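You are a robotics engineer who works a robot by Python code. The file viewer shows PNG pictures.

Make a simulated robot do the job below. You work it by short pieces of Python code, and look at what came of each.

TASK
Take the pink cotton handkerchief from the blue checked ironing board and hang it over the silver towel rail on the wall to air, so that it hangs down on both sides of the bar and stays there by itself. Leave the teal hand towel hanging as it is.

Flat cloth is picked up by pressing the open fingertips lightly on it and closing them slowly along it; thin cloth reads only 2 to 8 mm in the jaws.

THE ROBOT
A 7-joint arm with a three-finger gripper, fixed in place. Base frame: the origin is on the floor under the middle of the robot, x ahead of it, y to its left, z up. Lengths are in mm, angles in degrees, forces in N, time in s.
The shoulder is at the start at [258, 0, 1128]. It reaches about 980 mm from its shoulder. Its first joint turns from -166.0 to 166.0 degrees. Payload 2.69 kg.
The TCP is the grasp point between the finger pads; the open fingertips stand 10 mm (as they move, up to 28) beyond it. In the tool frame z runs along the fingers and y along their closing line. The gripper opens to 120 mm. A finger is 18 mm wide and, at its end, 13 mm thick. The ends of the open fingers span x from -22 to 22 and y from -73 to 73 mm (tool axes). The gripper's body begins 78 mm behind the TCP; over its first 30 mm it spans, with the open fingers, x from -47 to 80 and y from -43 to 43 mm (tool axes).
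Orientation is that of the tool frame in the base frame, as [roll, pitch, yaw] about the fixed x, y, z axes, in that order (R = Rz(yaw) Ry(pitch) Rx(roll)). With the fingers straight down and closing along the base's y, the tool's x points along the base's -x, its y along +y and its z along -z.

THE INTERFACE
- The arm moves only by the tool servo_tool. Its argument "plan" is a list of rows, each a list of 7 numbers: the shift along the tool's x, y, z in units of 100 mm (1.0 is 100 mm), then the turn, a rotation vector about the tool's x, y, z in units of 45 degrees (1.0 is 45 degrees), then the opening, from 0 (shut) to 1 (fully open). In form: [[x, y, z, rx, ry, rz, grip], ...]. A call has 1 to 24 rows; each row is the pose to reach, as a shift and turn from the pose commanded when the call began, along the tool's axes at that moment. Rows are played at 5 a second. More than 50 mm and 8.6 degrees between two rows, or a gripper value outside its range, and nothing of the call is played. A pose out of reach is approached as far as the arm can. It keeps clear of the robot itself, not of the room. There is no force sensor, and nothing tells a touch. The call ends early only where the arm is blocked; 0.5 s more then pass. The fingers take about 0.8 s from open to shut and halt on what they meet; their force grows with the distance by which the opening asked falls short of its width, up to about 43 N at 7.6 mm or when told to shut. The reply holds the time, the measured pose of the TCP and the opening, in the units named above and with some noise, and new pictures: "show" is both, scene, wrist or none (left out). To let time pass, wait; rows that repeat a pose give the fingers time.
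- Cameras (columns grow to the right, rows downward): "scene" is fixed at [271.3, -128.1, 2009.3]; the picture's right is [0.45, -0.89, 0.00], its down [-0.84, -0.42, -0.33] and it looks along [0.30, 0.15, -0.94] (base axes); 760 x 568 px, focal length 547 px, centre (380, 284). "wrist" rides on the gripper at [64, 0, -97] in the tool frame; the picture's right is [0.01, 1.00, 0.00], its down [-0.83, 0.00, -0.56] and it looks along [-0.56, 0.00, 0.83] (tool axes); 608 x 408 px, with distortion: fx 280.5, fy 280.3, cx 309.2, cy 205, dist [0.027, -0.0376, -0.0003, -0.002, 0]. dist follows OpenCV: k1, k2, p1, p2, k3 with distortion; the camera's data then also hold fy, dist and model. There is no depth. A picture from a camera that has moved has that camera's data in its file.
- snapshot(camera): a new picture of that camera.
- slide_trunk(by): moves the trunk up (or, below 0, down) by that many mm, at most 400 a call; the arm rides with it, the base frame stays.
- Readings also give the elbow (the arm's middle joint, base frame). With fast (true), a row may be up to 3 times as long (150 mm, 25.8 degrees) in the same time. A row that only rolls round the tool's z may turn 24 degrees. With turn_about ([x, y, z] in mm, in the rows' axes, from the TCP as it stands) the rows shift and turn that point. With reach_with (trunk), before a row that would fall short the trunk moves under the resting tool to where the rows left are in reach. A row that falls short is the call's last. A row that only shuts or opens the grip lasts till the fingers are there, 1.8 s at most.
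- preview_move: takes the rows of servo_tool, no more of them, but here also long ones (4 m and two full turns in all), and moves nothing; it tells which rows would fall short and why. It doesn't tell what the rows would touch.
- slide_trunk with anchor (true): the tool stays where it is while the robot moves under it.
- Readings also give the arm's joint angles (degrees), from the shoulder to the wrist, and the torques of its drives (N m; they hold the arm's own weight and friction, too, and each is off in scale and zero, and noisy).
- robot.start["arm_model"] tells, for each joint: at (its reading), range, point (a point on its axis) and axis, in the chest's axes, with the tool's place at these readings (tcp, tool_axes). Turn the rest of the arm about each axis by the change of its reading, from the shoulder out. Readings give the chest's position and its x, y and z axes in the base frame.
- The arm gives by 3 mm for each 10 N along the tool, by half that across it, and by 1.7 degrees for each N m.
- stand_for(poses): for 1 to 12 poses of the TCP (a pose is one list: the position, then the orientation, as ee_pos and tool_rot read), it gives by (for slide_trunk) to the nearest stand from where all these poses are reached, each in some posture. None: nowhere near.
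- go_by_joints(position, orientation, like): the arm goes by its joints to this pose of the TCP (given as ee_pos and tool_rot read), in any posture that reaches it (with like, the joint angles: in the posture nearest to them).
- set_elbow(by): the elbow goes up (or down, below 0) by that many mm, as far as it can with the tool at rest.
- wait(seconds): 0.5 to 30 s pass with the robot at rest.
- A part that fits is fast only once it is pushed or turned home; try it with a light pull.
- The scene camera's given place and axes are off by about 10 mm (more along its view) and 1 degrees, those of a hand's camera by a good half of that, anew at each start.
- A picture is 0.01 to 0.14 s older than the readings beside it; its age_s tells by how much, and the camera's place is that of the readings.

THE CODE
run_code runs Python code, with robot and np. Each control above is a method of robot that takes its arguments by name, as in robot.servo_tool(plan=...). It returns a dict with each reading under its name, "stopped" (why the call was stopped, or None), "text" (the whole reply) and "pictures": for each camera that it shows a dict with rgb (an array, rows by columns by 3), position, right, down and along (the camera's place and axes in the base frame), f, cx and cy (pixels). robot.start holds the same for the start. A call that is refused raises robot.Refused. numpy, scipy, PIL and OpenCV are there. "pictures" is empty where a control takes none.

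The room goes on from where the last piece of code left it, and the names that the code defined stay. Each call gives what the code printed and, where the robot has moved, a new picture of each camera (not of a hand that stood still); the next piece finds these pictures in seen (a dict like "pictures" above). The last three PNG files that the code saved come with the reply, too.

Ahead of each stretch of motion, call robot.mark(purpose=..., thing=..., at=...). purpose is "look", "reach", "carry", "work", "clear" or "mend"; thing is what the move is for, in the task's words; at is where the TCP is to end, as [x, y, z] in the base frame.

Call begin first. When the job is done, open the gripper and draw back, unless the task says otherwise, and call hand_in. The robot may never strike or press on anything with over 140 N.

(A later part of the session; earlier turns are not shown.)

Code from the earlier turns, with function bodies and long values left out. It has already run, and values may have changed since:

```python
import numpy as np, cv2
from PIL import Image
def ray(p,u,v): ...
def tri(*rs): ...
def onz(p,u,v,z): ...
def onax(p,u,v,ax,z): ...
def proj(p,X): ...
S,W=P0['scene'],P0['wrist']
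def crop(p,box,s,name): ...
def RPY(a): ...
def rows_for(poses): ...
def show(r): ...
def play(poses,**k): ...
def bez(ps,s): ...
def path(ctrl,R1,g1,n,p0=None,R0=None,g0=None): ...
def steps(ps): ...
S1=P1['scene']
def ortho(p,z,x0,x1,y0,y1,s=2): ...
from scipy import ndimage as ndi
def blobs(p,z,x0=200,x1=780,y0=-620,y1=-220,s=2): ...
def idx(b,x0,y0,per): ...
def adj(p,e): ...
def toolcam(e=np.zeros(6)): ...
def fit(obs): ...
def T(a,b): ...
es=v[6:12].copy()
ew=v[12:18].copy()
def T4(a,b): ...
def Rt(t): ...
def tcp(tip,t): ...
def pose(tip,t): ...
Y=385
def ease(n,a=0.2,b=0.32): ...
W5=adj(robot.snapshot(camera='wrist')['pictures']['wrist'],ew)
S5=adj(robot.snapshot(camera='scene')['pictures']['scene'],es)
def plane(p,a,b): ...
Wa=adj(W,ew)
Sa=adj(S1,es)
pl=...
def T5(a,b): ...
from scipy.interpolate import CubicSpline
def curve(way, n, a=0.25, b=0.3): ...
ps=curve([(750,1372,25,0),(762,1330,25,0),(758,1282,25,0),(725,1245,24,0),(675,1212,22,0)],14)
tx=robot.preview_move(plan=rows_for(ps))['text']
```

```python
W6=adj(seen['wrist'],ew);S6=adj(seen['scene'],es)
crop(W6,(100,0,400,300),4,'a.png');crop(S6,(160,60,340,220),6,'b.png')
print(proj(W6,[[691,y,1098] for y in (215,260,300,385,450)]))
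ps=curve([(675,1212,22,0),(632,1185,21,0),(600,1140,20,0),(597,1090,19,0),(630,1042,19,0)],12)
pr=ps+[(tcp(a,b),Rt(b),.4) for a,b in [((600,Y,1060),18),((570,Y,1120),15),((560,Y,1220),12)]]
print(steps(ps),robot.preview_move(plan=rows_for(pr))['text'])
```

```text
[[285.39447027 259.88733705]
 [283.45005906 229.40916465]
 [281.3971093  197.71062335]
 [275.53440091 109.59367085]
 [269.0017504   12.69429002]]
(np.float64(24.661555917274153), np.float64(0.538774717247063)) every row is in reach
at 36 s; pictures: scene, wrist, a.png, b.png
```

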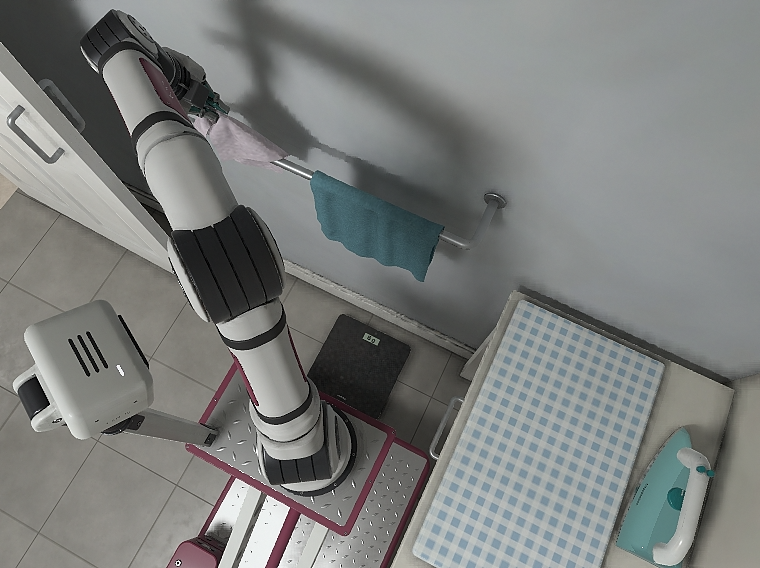

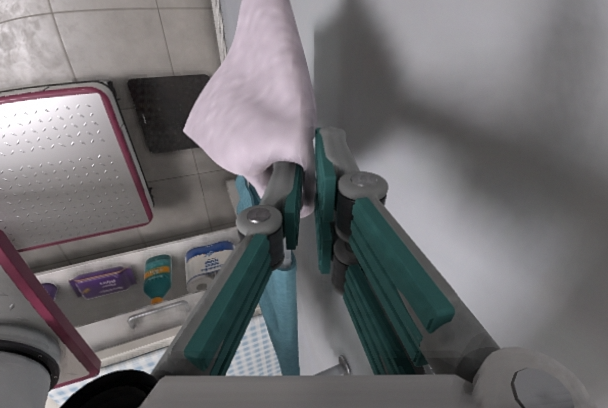

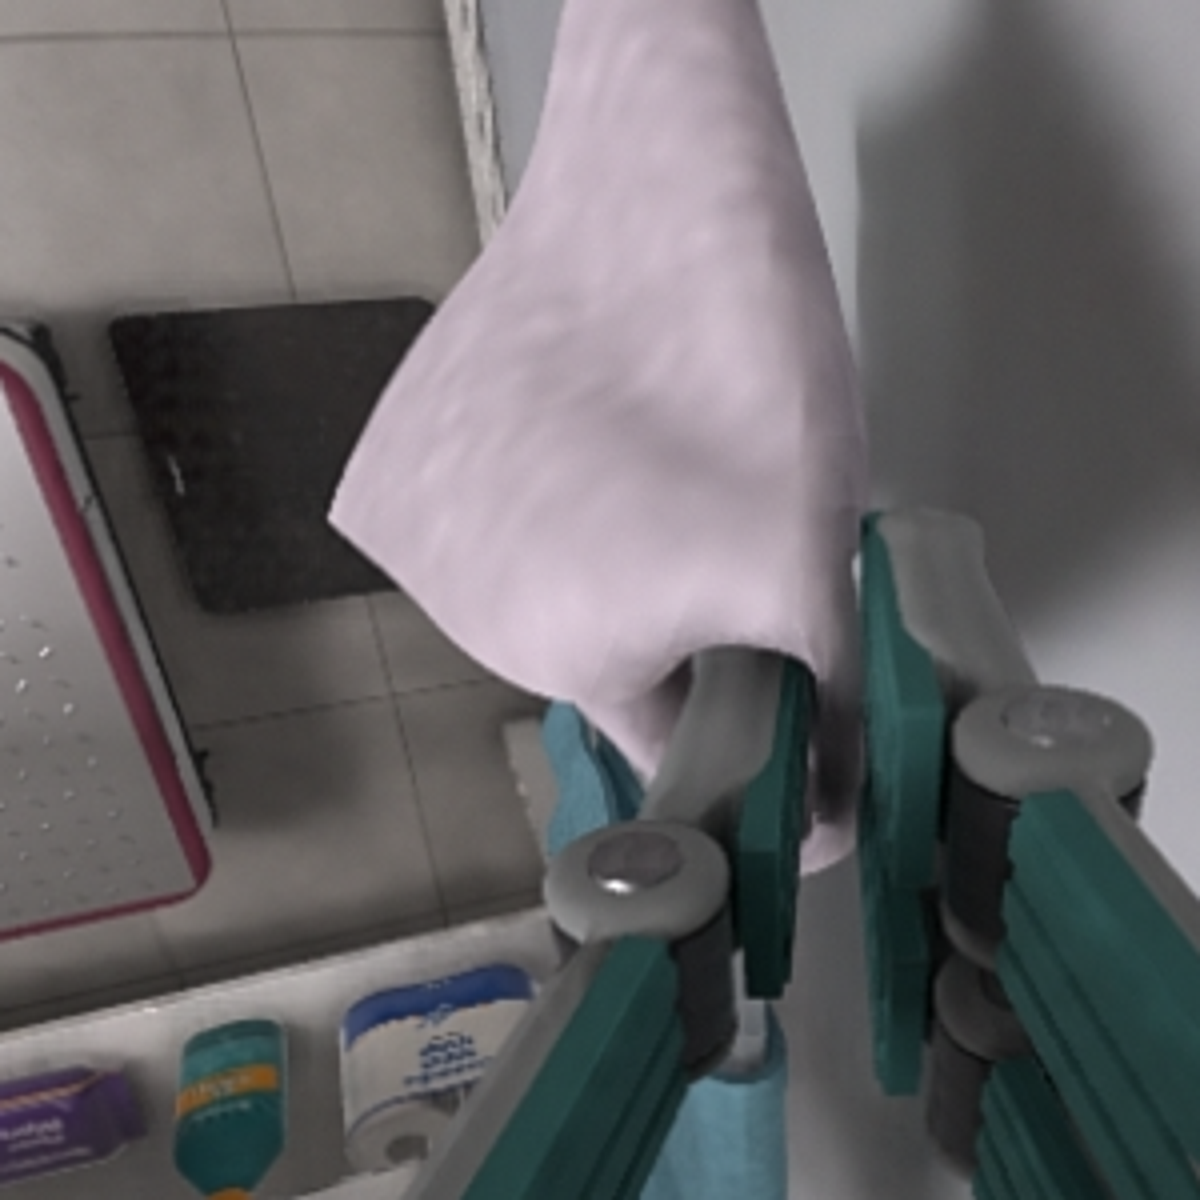

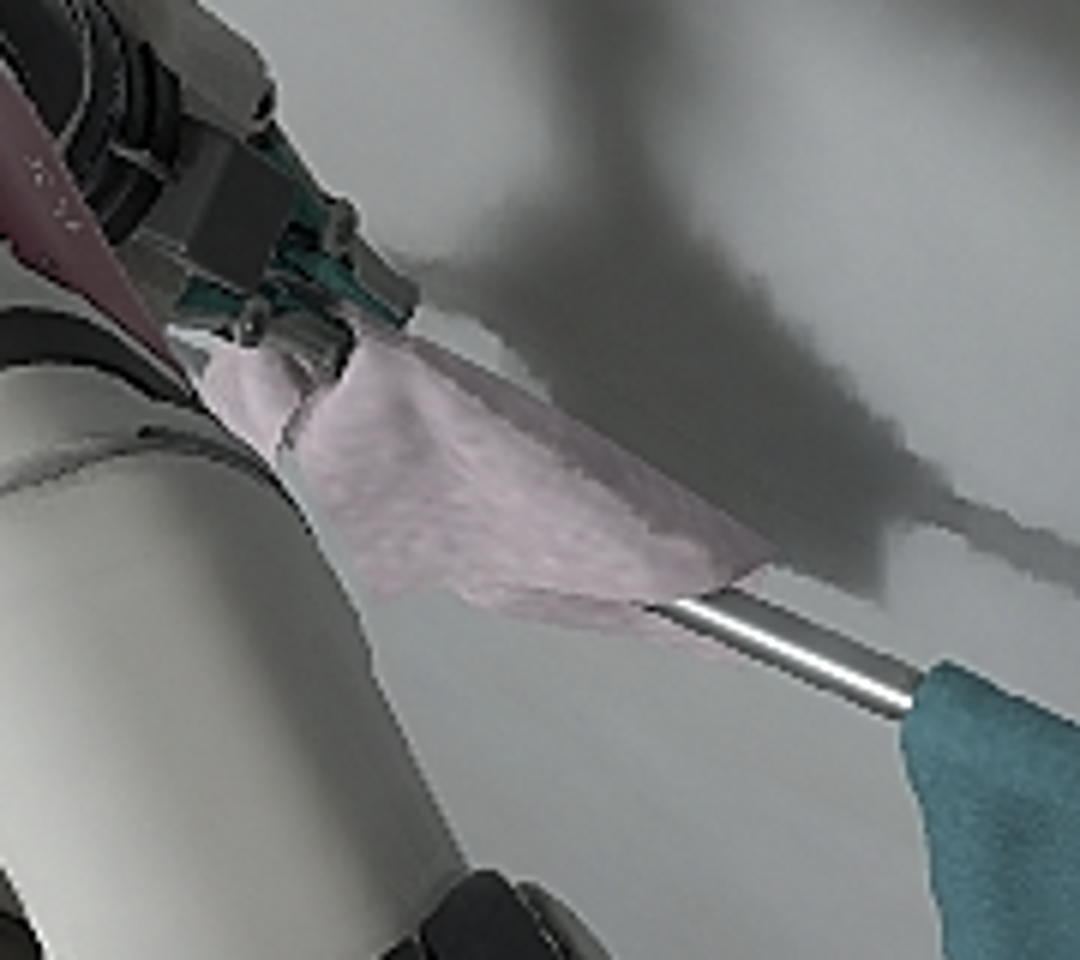

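```python
ps=curve([(675,1212,22,0),(636,1178,21,0),(609,1135,20,0),(608,1088,19,0),(634,1046,19,0)],12)
print(steps(ps))
robot.mark(purpose="carry",thing="pink cotton handkerchief",at=[float(x) for x in ps[-1][0].round()])
r7=play(ps)
W7=adj(robot.snapshot(camera='wrist')['pictures']['wrist'],ew);S7=adj(robot.snapshot(camera='scene')['pictures']['scene'],es)
crop(W7,(150,0,608,330),3,'a.png');crop(S7,(160,80,340,240),6,'b.png')
```

```text
(np.float64(22.724190797163107), np.float64(0.5414449952242697))
{'stopped': None, 'time': 38.4, 'ee_pos': [624.8, 384.2, 1069.2], 'tool_rot': [161.3, 0.2, 90.1], 'opening': 6.1, 'joint angles': [-36.9, 23.1, 20.2, 105.7, -33.0, 46.1, 166.7], 'joint torques': [-0.06, -17.93, 2.44, -7.92, -0.59, -0.16, 0.17], 'elbow': [401.4, 123.2, 1472.4]}
at 39 s; pictures: scene, wrist, a.png, b.png
```

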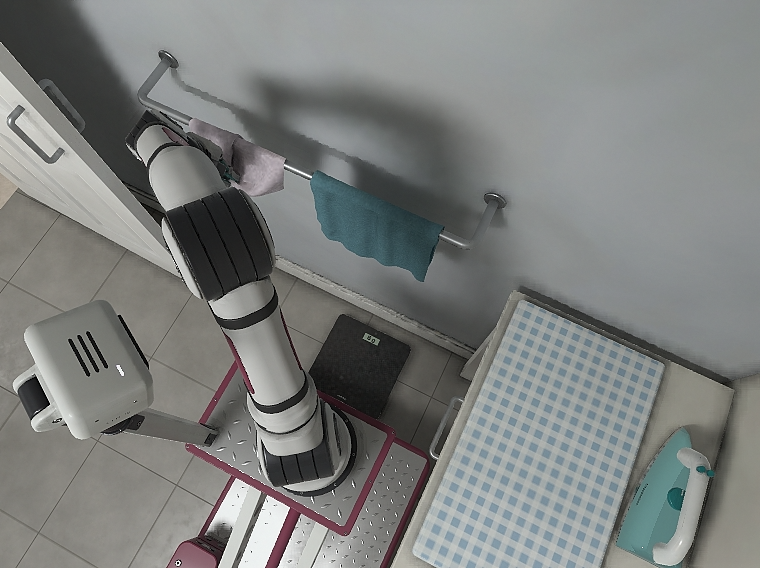

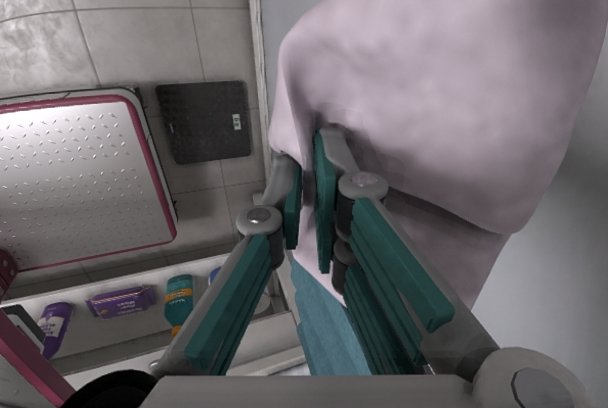

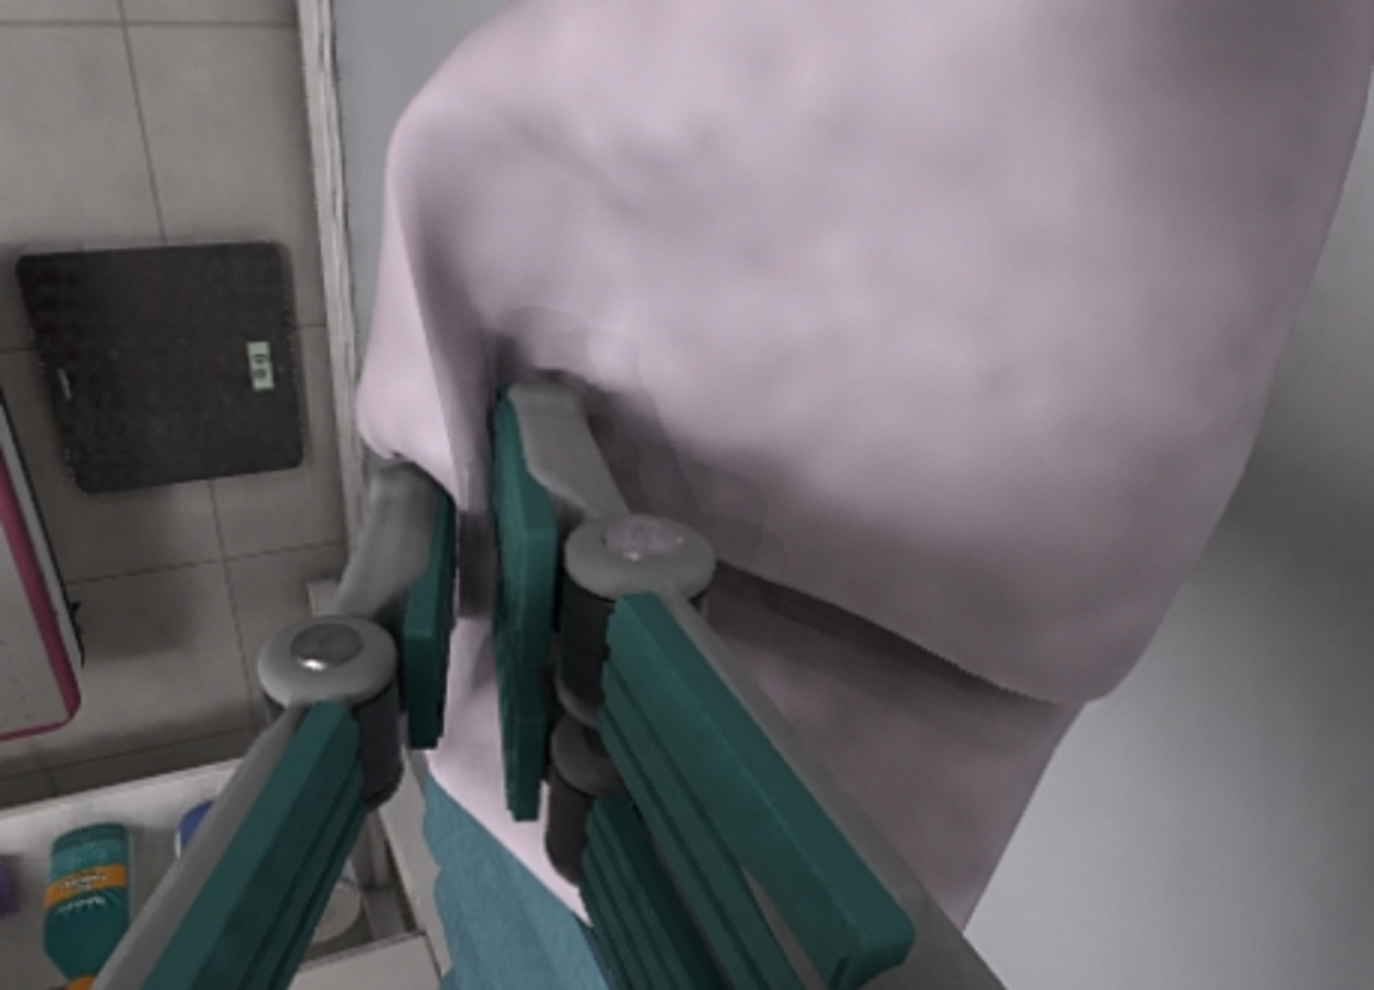

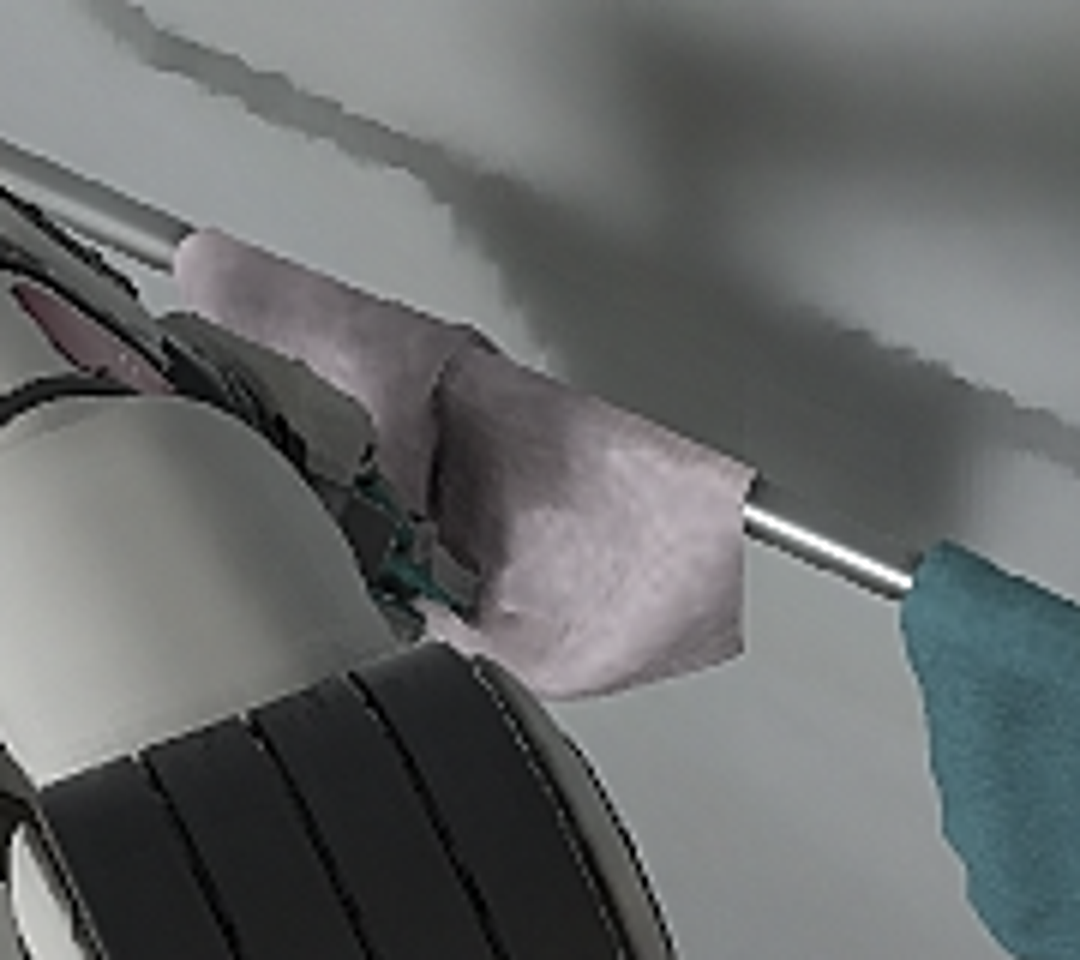

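```python
print(onax(S7,160+745/6,80+650/6,0,678),onax(S7,160+745/6,80+495/6,2,1102),onax(S7,160+183/6,80+250/6,2,1102))
way=[((631,1046),19,.2),((625,1047),19,.38),((617,1054),18,.45),((603,1070),17,.47),((586,1095),15,.5),((572,1128),13,.58),((562,1165),11,.7),((556,1200),10,.85),((553,1222),9,.97),((552,1230),9,1)]
ps=[(tcp((a[0],Y,a[1]),b),Rt(b),g) for a,b,g in way]
tx=robot.preview_move(plan=rows_for(ps))['text'];print(steps(ps),tx)
if tx.startswith('every'):
    robot.mark(purpose="clear",thing="pink cotton handkerchief",at=[float(x) for x in ps[-1][0].round()])
    r8=play(ps)
```

```text
[ 678.   282.8 1019. ] [ 691.3  275.3 1102. ] [ 689.7  482.9 1102. ]
(np.float64(38.287741973787625), np.float64(2.0000000000000036)) every row is in reach
{'stopped': None, 'time': 41.6, 'ee_pos': [547.3, 384.4, 1255.0], 'tool_rot': [171.1, 0.0, 90.2], 'opening': 120.1, 'joint angles': [-35.3, 11.5, 25.8, 88.6, -13.1, 76.7, 152.8], 'joint torques': [0.03, -14.01, 2.34, -9.06, -0.42, -0.14, 0.16], 'elbow': [339.3, 80.5, 1507.1]}
at 42 s; pictures: scene, wrist
```

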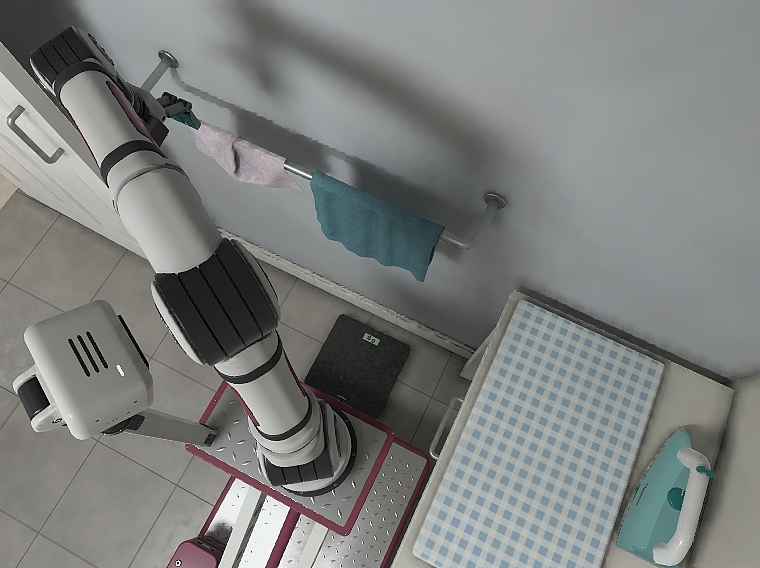

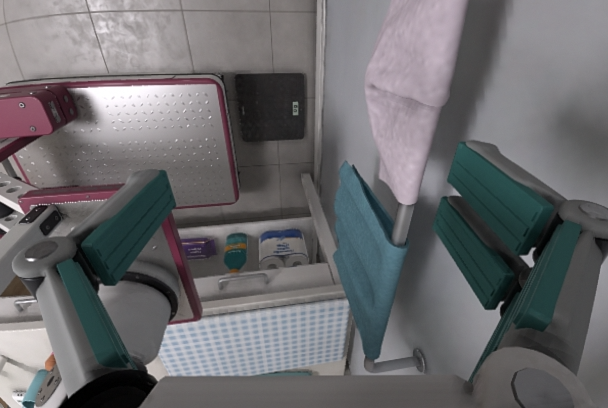

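```python
A=dict(seen)
robot.wait(seconds=5)
W8=adj(robot.snapshot(camera='wrist')['pictures']['wrist'],ew);S8=adj(robot.snapshot(camera='scene')['pictures']['scene'],es)
crop(W8,(310,0,510,260),5,'a.png');crop(S8,(170,90,340,220),7,'b.png')
def pink(p,box):
    a=p['rgb'][box[1]:box[3],box[0]:box[2]].astype(int);m=ndi.binary_opening(ndi.gaussian_filter((a[...,0]-a[...,1]).astype(float),1)>5,iterations=2);return m.sum(),np.round(ndi.center_of_mass(m),1)
print(pink(A['wrist'],(330,0,500,230)),pink(W8,(330,0,500,230)))
print(pink(A['scene'],(190,110,320,210)),pink(S8,(190,110,320,210)))
Image.fromarray(np.hstack([S['rgb'][150:300,290:520],S8['rgb'][150:300,290:520]])).resize((1380,450),Image.BICUBIC).save('c.png')
```

```text
(np.int64(13946), array([86.4, 80.5])) (np.int64(14043), array([86.7, 80.7]))
(np.int64(3176), array([47.6, 52.4])) (np.int64(3180), array([47.6, 52.3]))
at 47 s; pictures: scene, wrist, a.png, b.png, c.png
```

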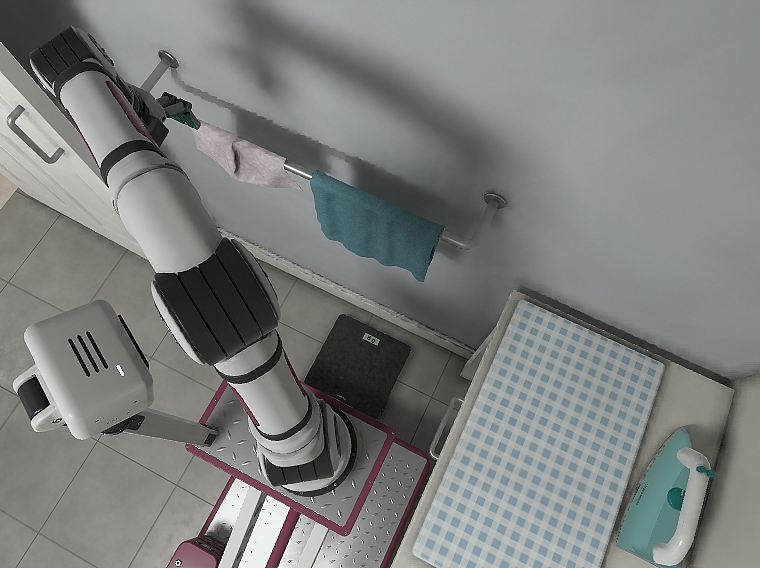

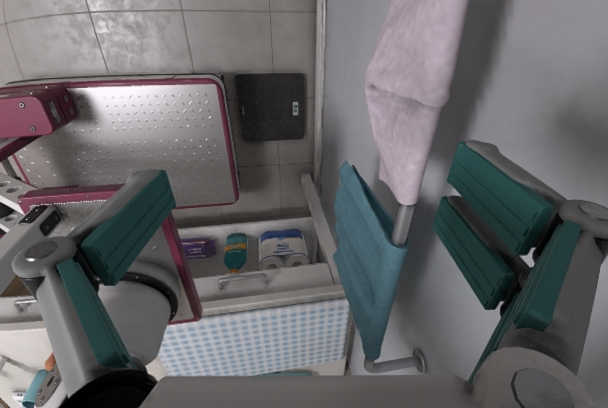

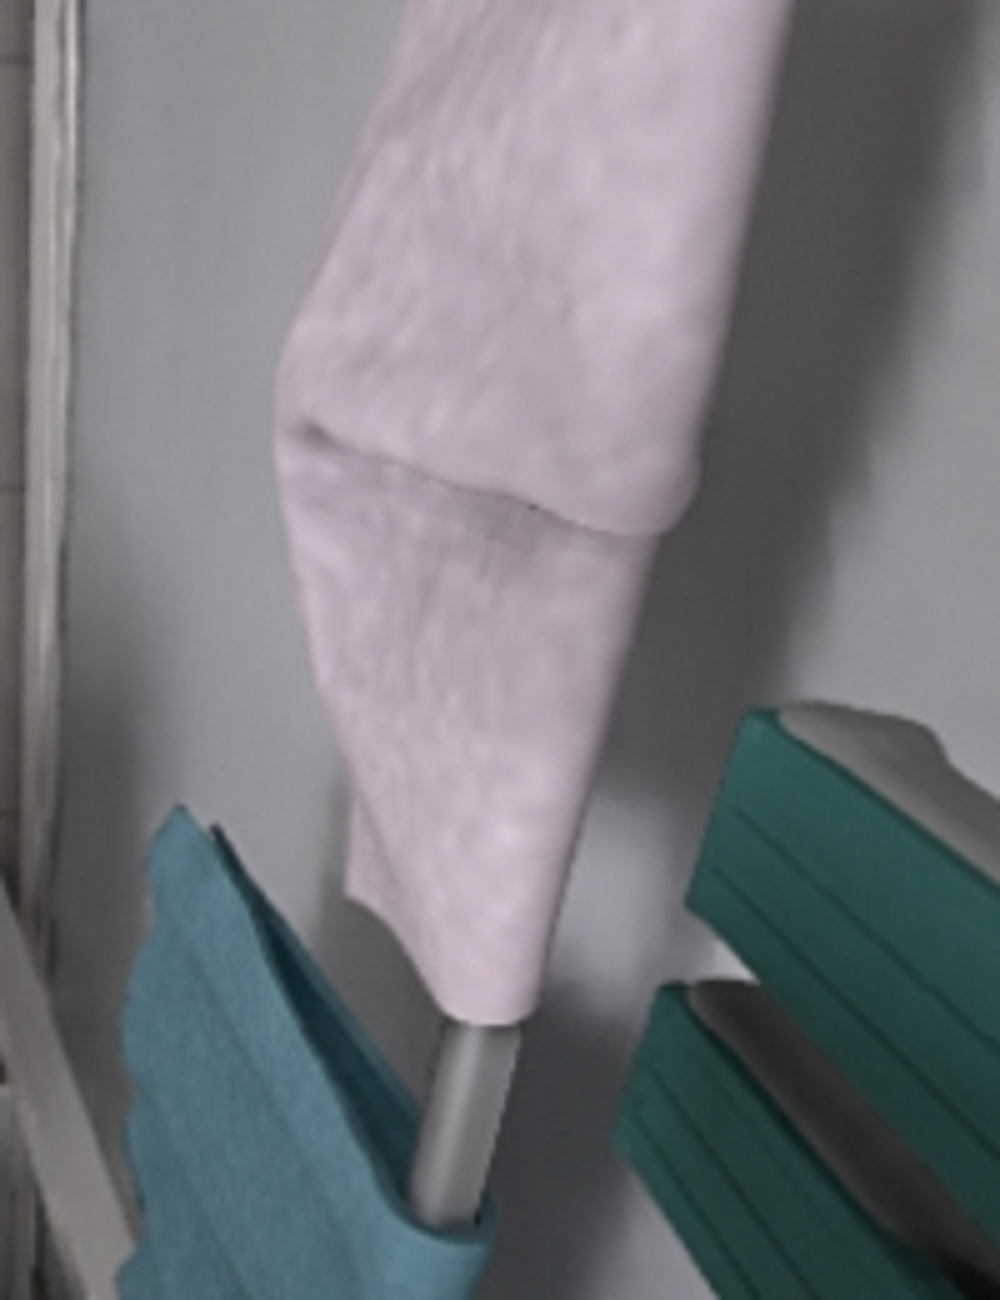

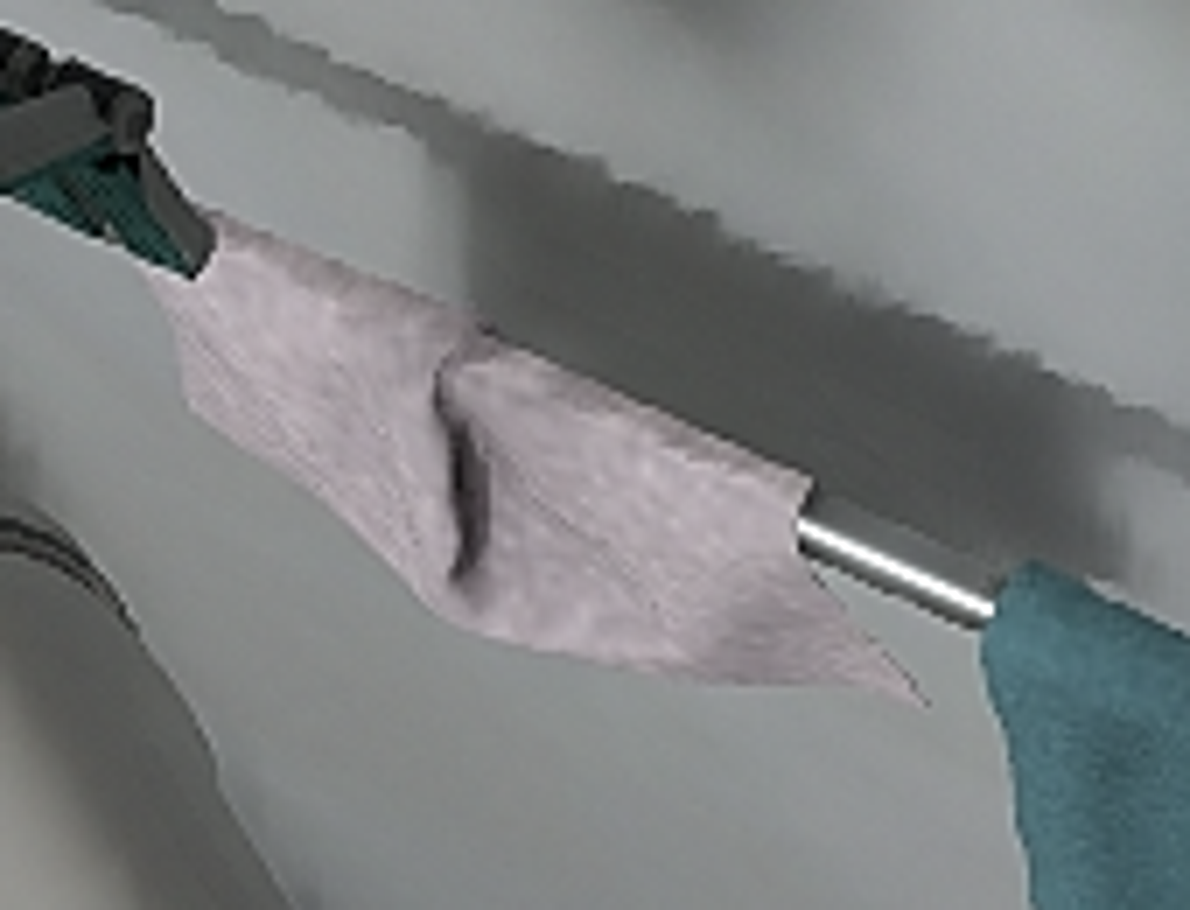

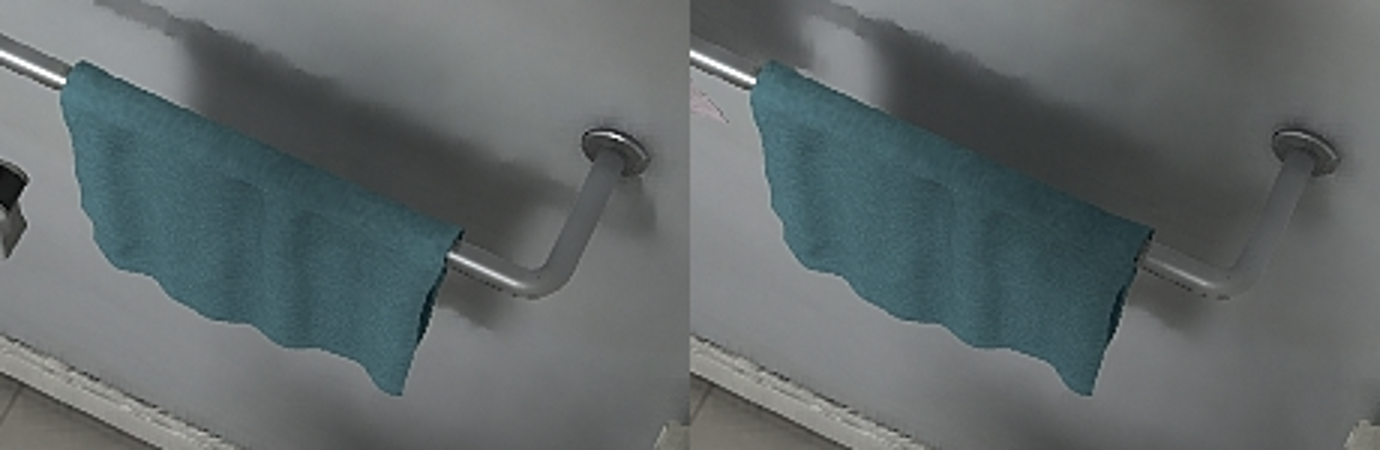

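```python
def T8(a,b): return tri(ray(S8,170+a[0]/7-.43,90+a[1]/7-.43),ray(W8,310+b[0]/5-.4,b[1]/5-.4))
print('corner',T8((928,706),(347,893)),'pleat end',T8((458,580),(310,433)))
for a in [(190,408),(460,628),(700,680)]: print([onax(S8,170+a[0]/7,90+a[1]/7,0,x) for x in (665,680)])
def orthox(p,x,y0=150,y1=560,z0=850,z1=1150,s=2):
    Z,Yy=np.meshgrid(np.arange(z1,z0,-1/s),np.arange(y1,y0,-1/s),indexing='ij')
    uv=proj(p,np.stack([np.full(Z.size,x),Yy.ravel(),Z.ravel()],1)).reshape(*Z.shape,2).astype(np.float32)
    return cv2.remap(p['rgb'],uv[...,0],uv[...,1],cv2.INTER_CUBIC)
Image.fromarray(np.hstack([orthox(S8,680),orthox(W8,680)])).save('a.png')
```

```text
corner (array([ 695.1,  252.9, 1005.5]), [0.7, 0.7]) pleat end (array([ 658.7,  385. , 1029.6]), [2.2, 2.2])
[array([ 665. ,  469.5, 1053.4]), array([ 680. ,  492. , 1017.7])]
[array([665. , 398.8, 984.2]), array([680. , 418.7, 946. ])]
[array([ 665. ,  307. , 1025.4]), array([680. , 323.3, 988.7])]
at 47 s; pictures: a.png
```

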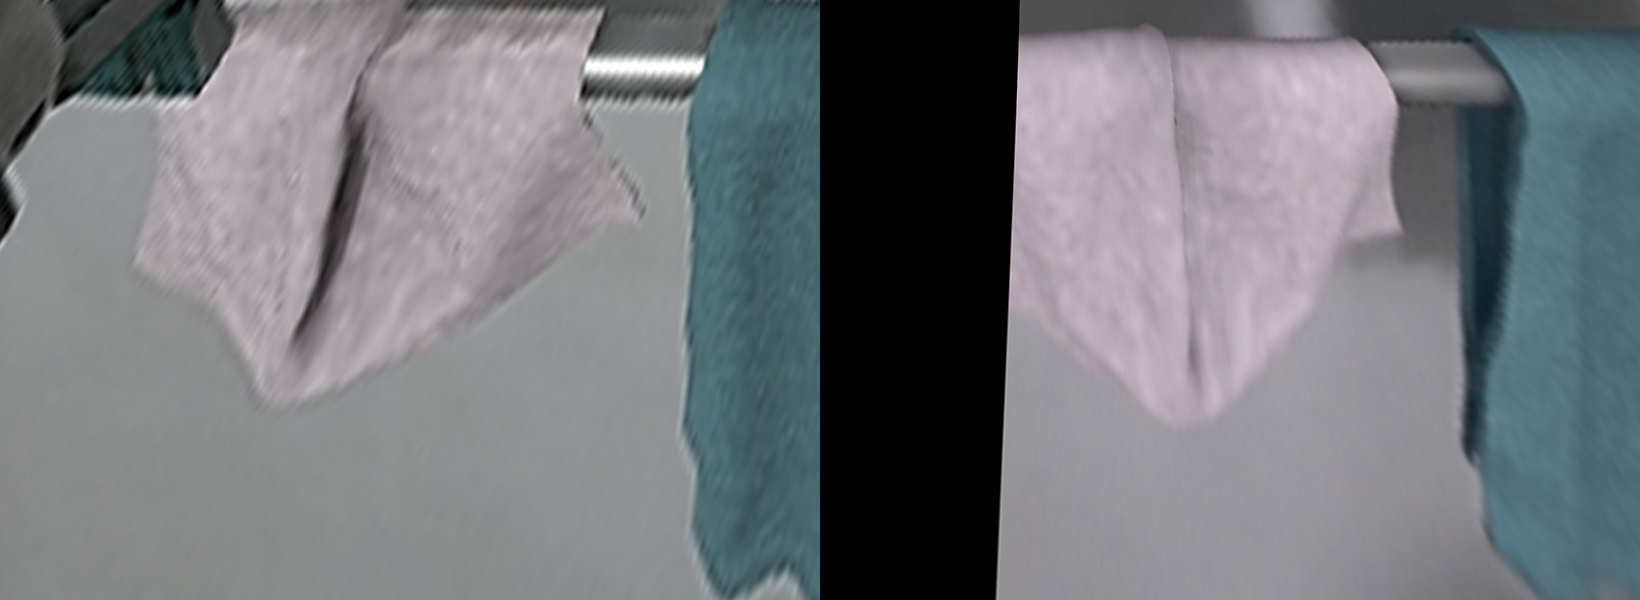

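Request:
hand_in()

```text
Handed in.
```

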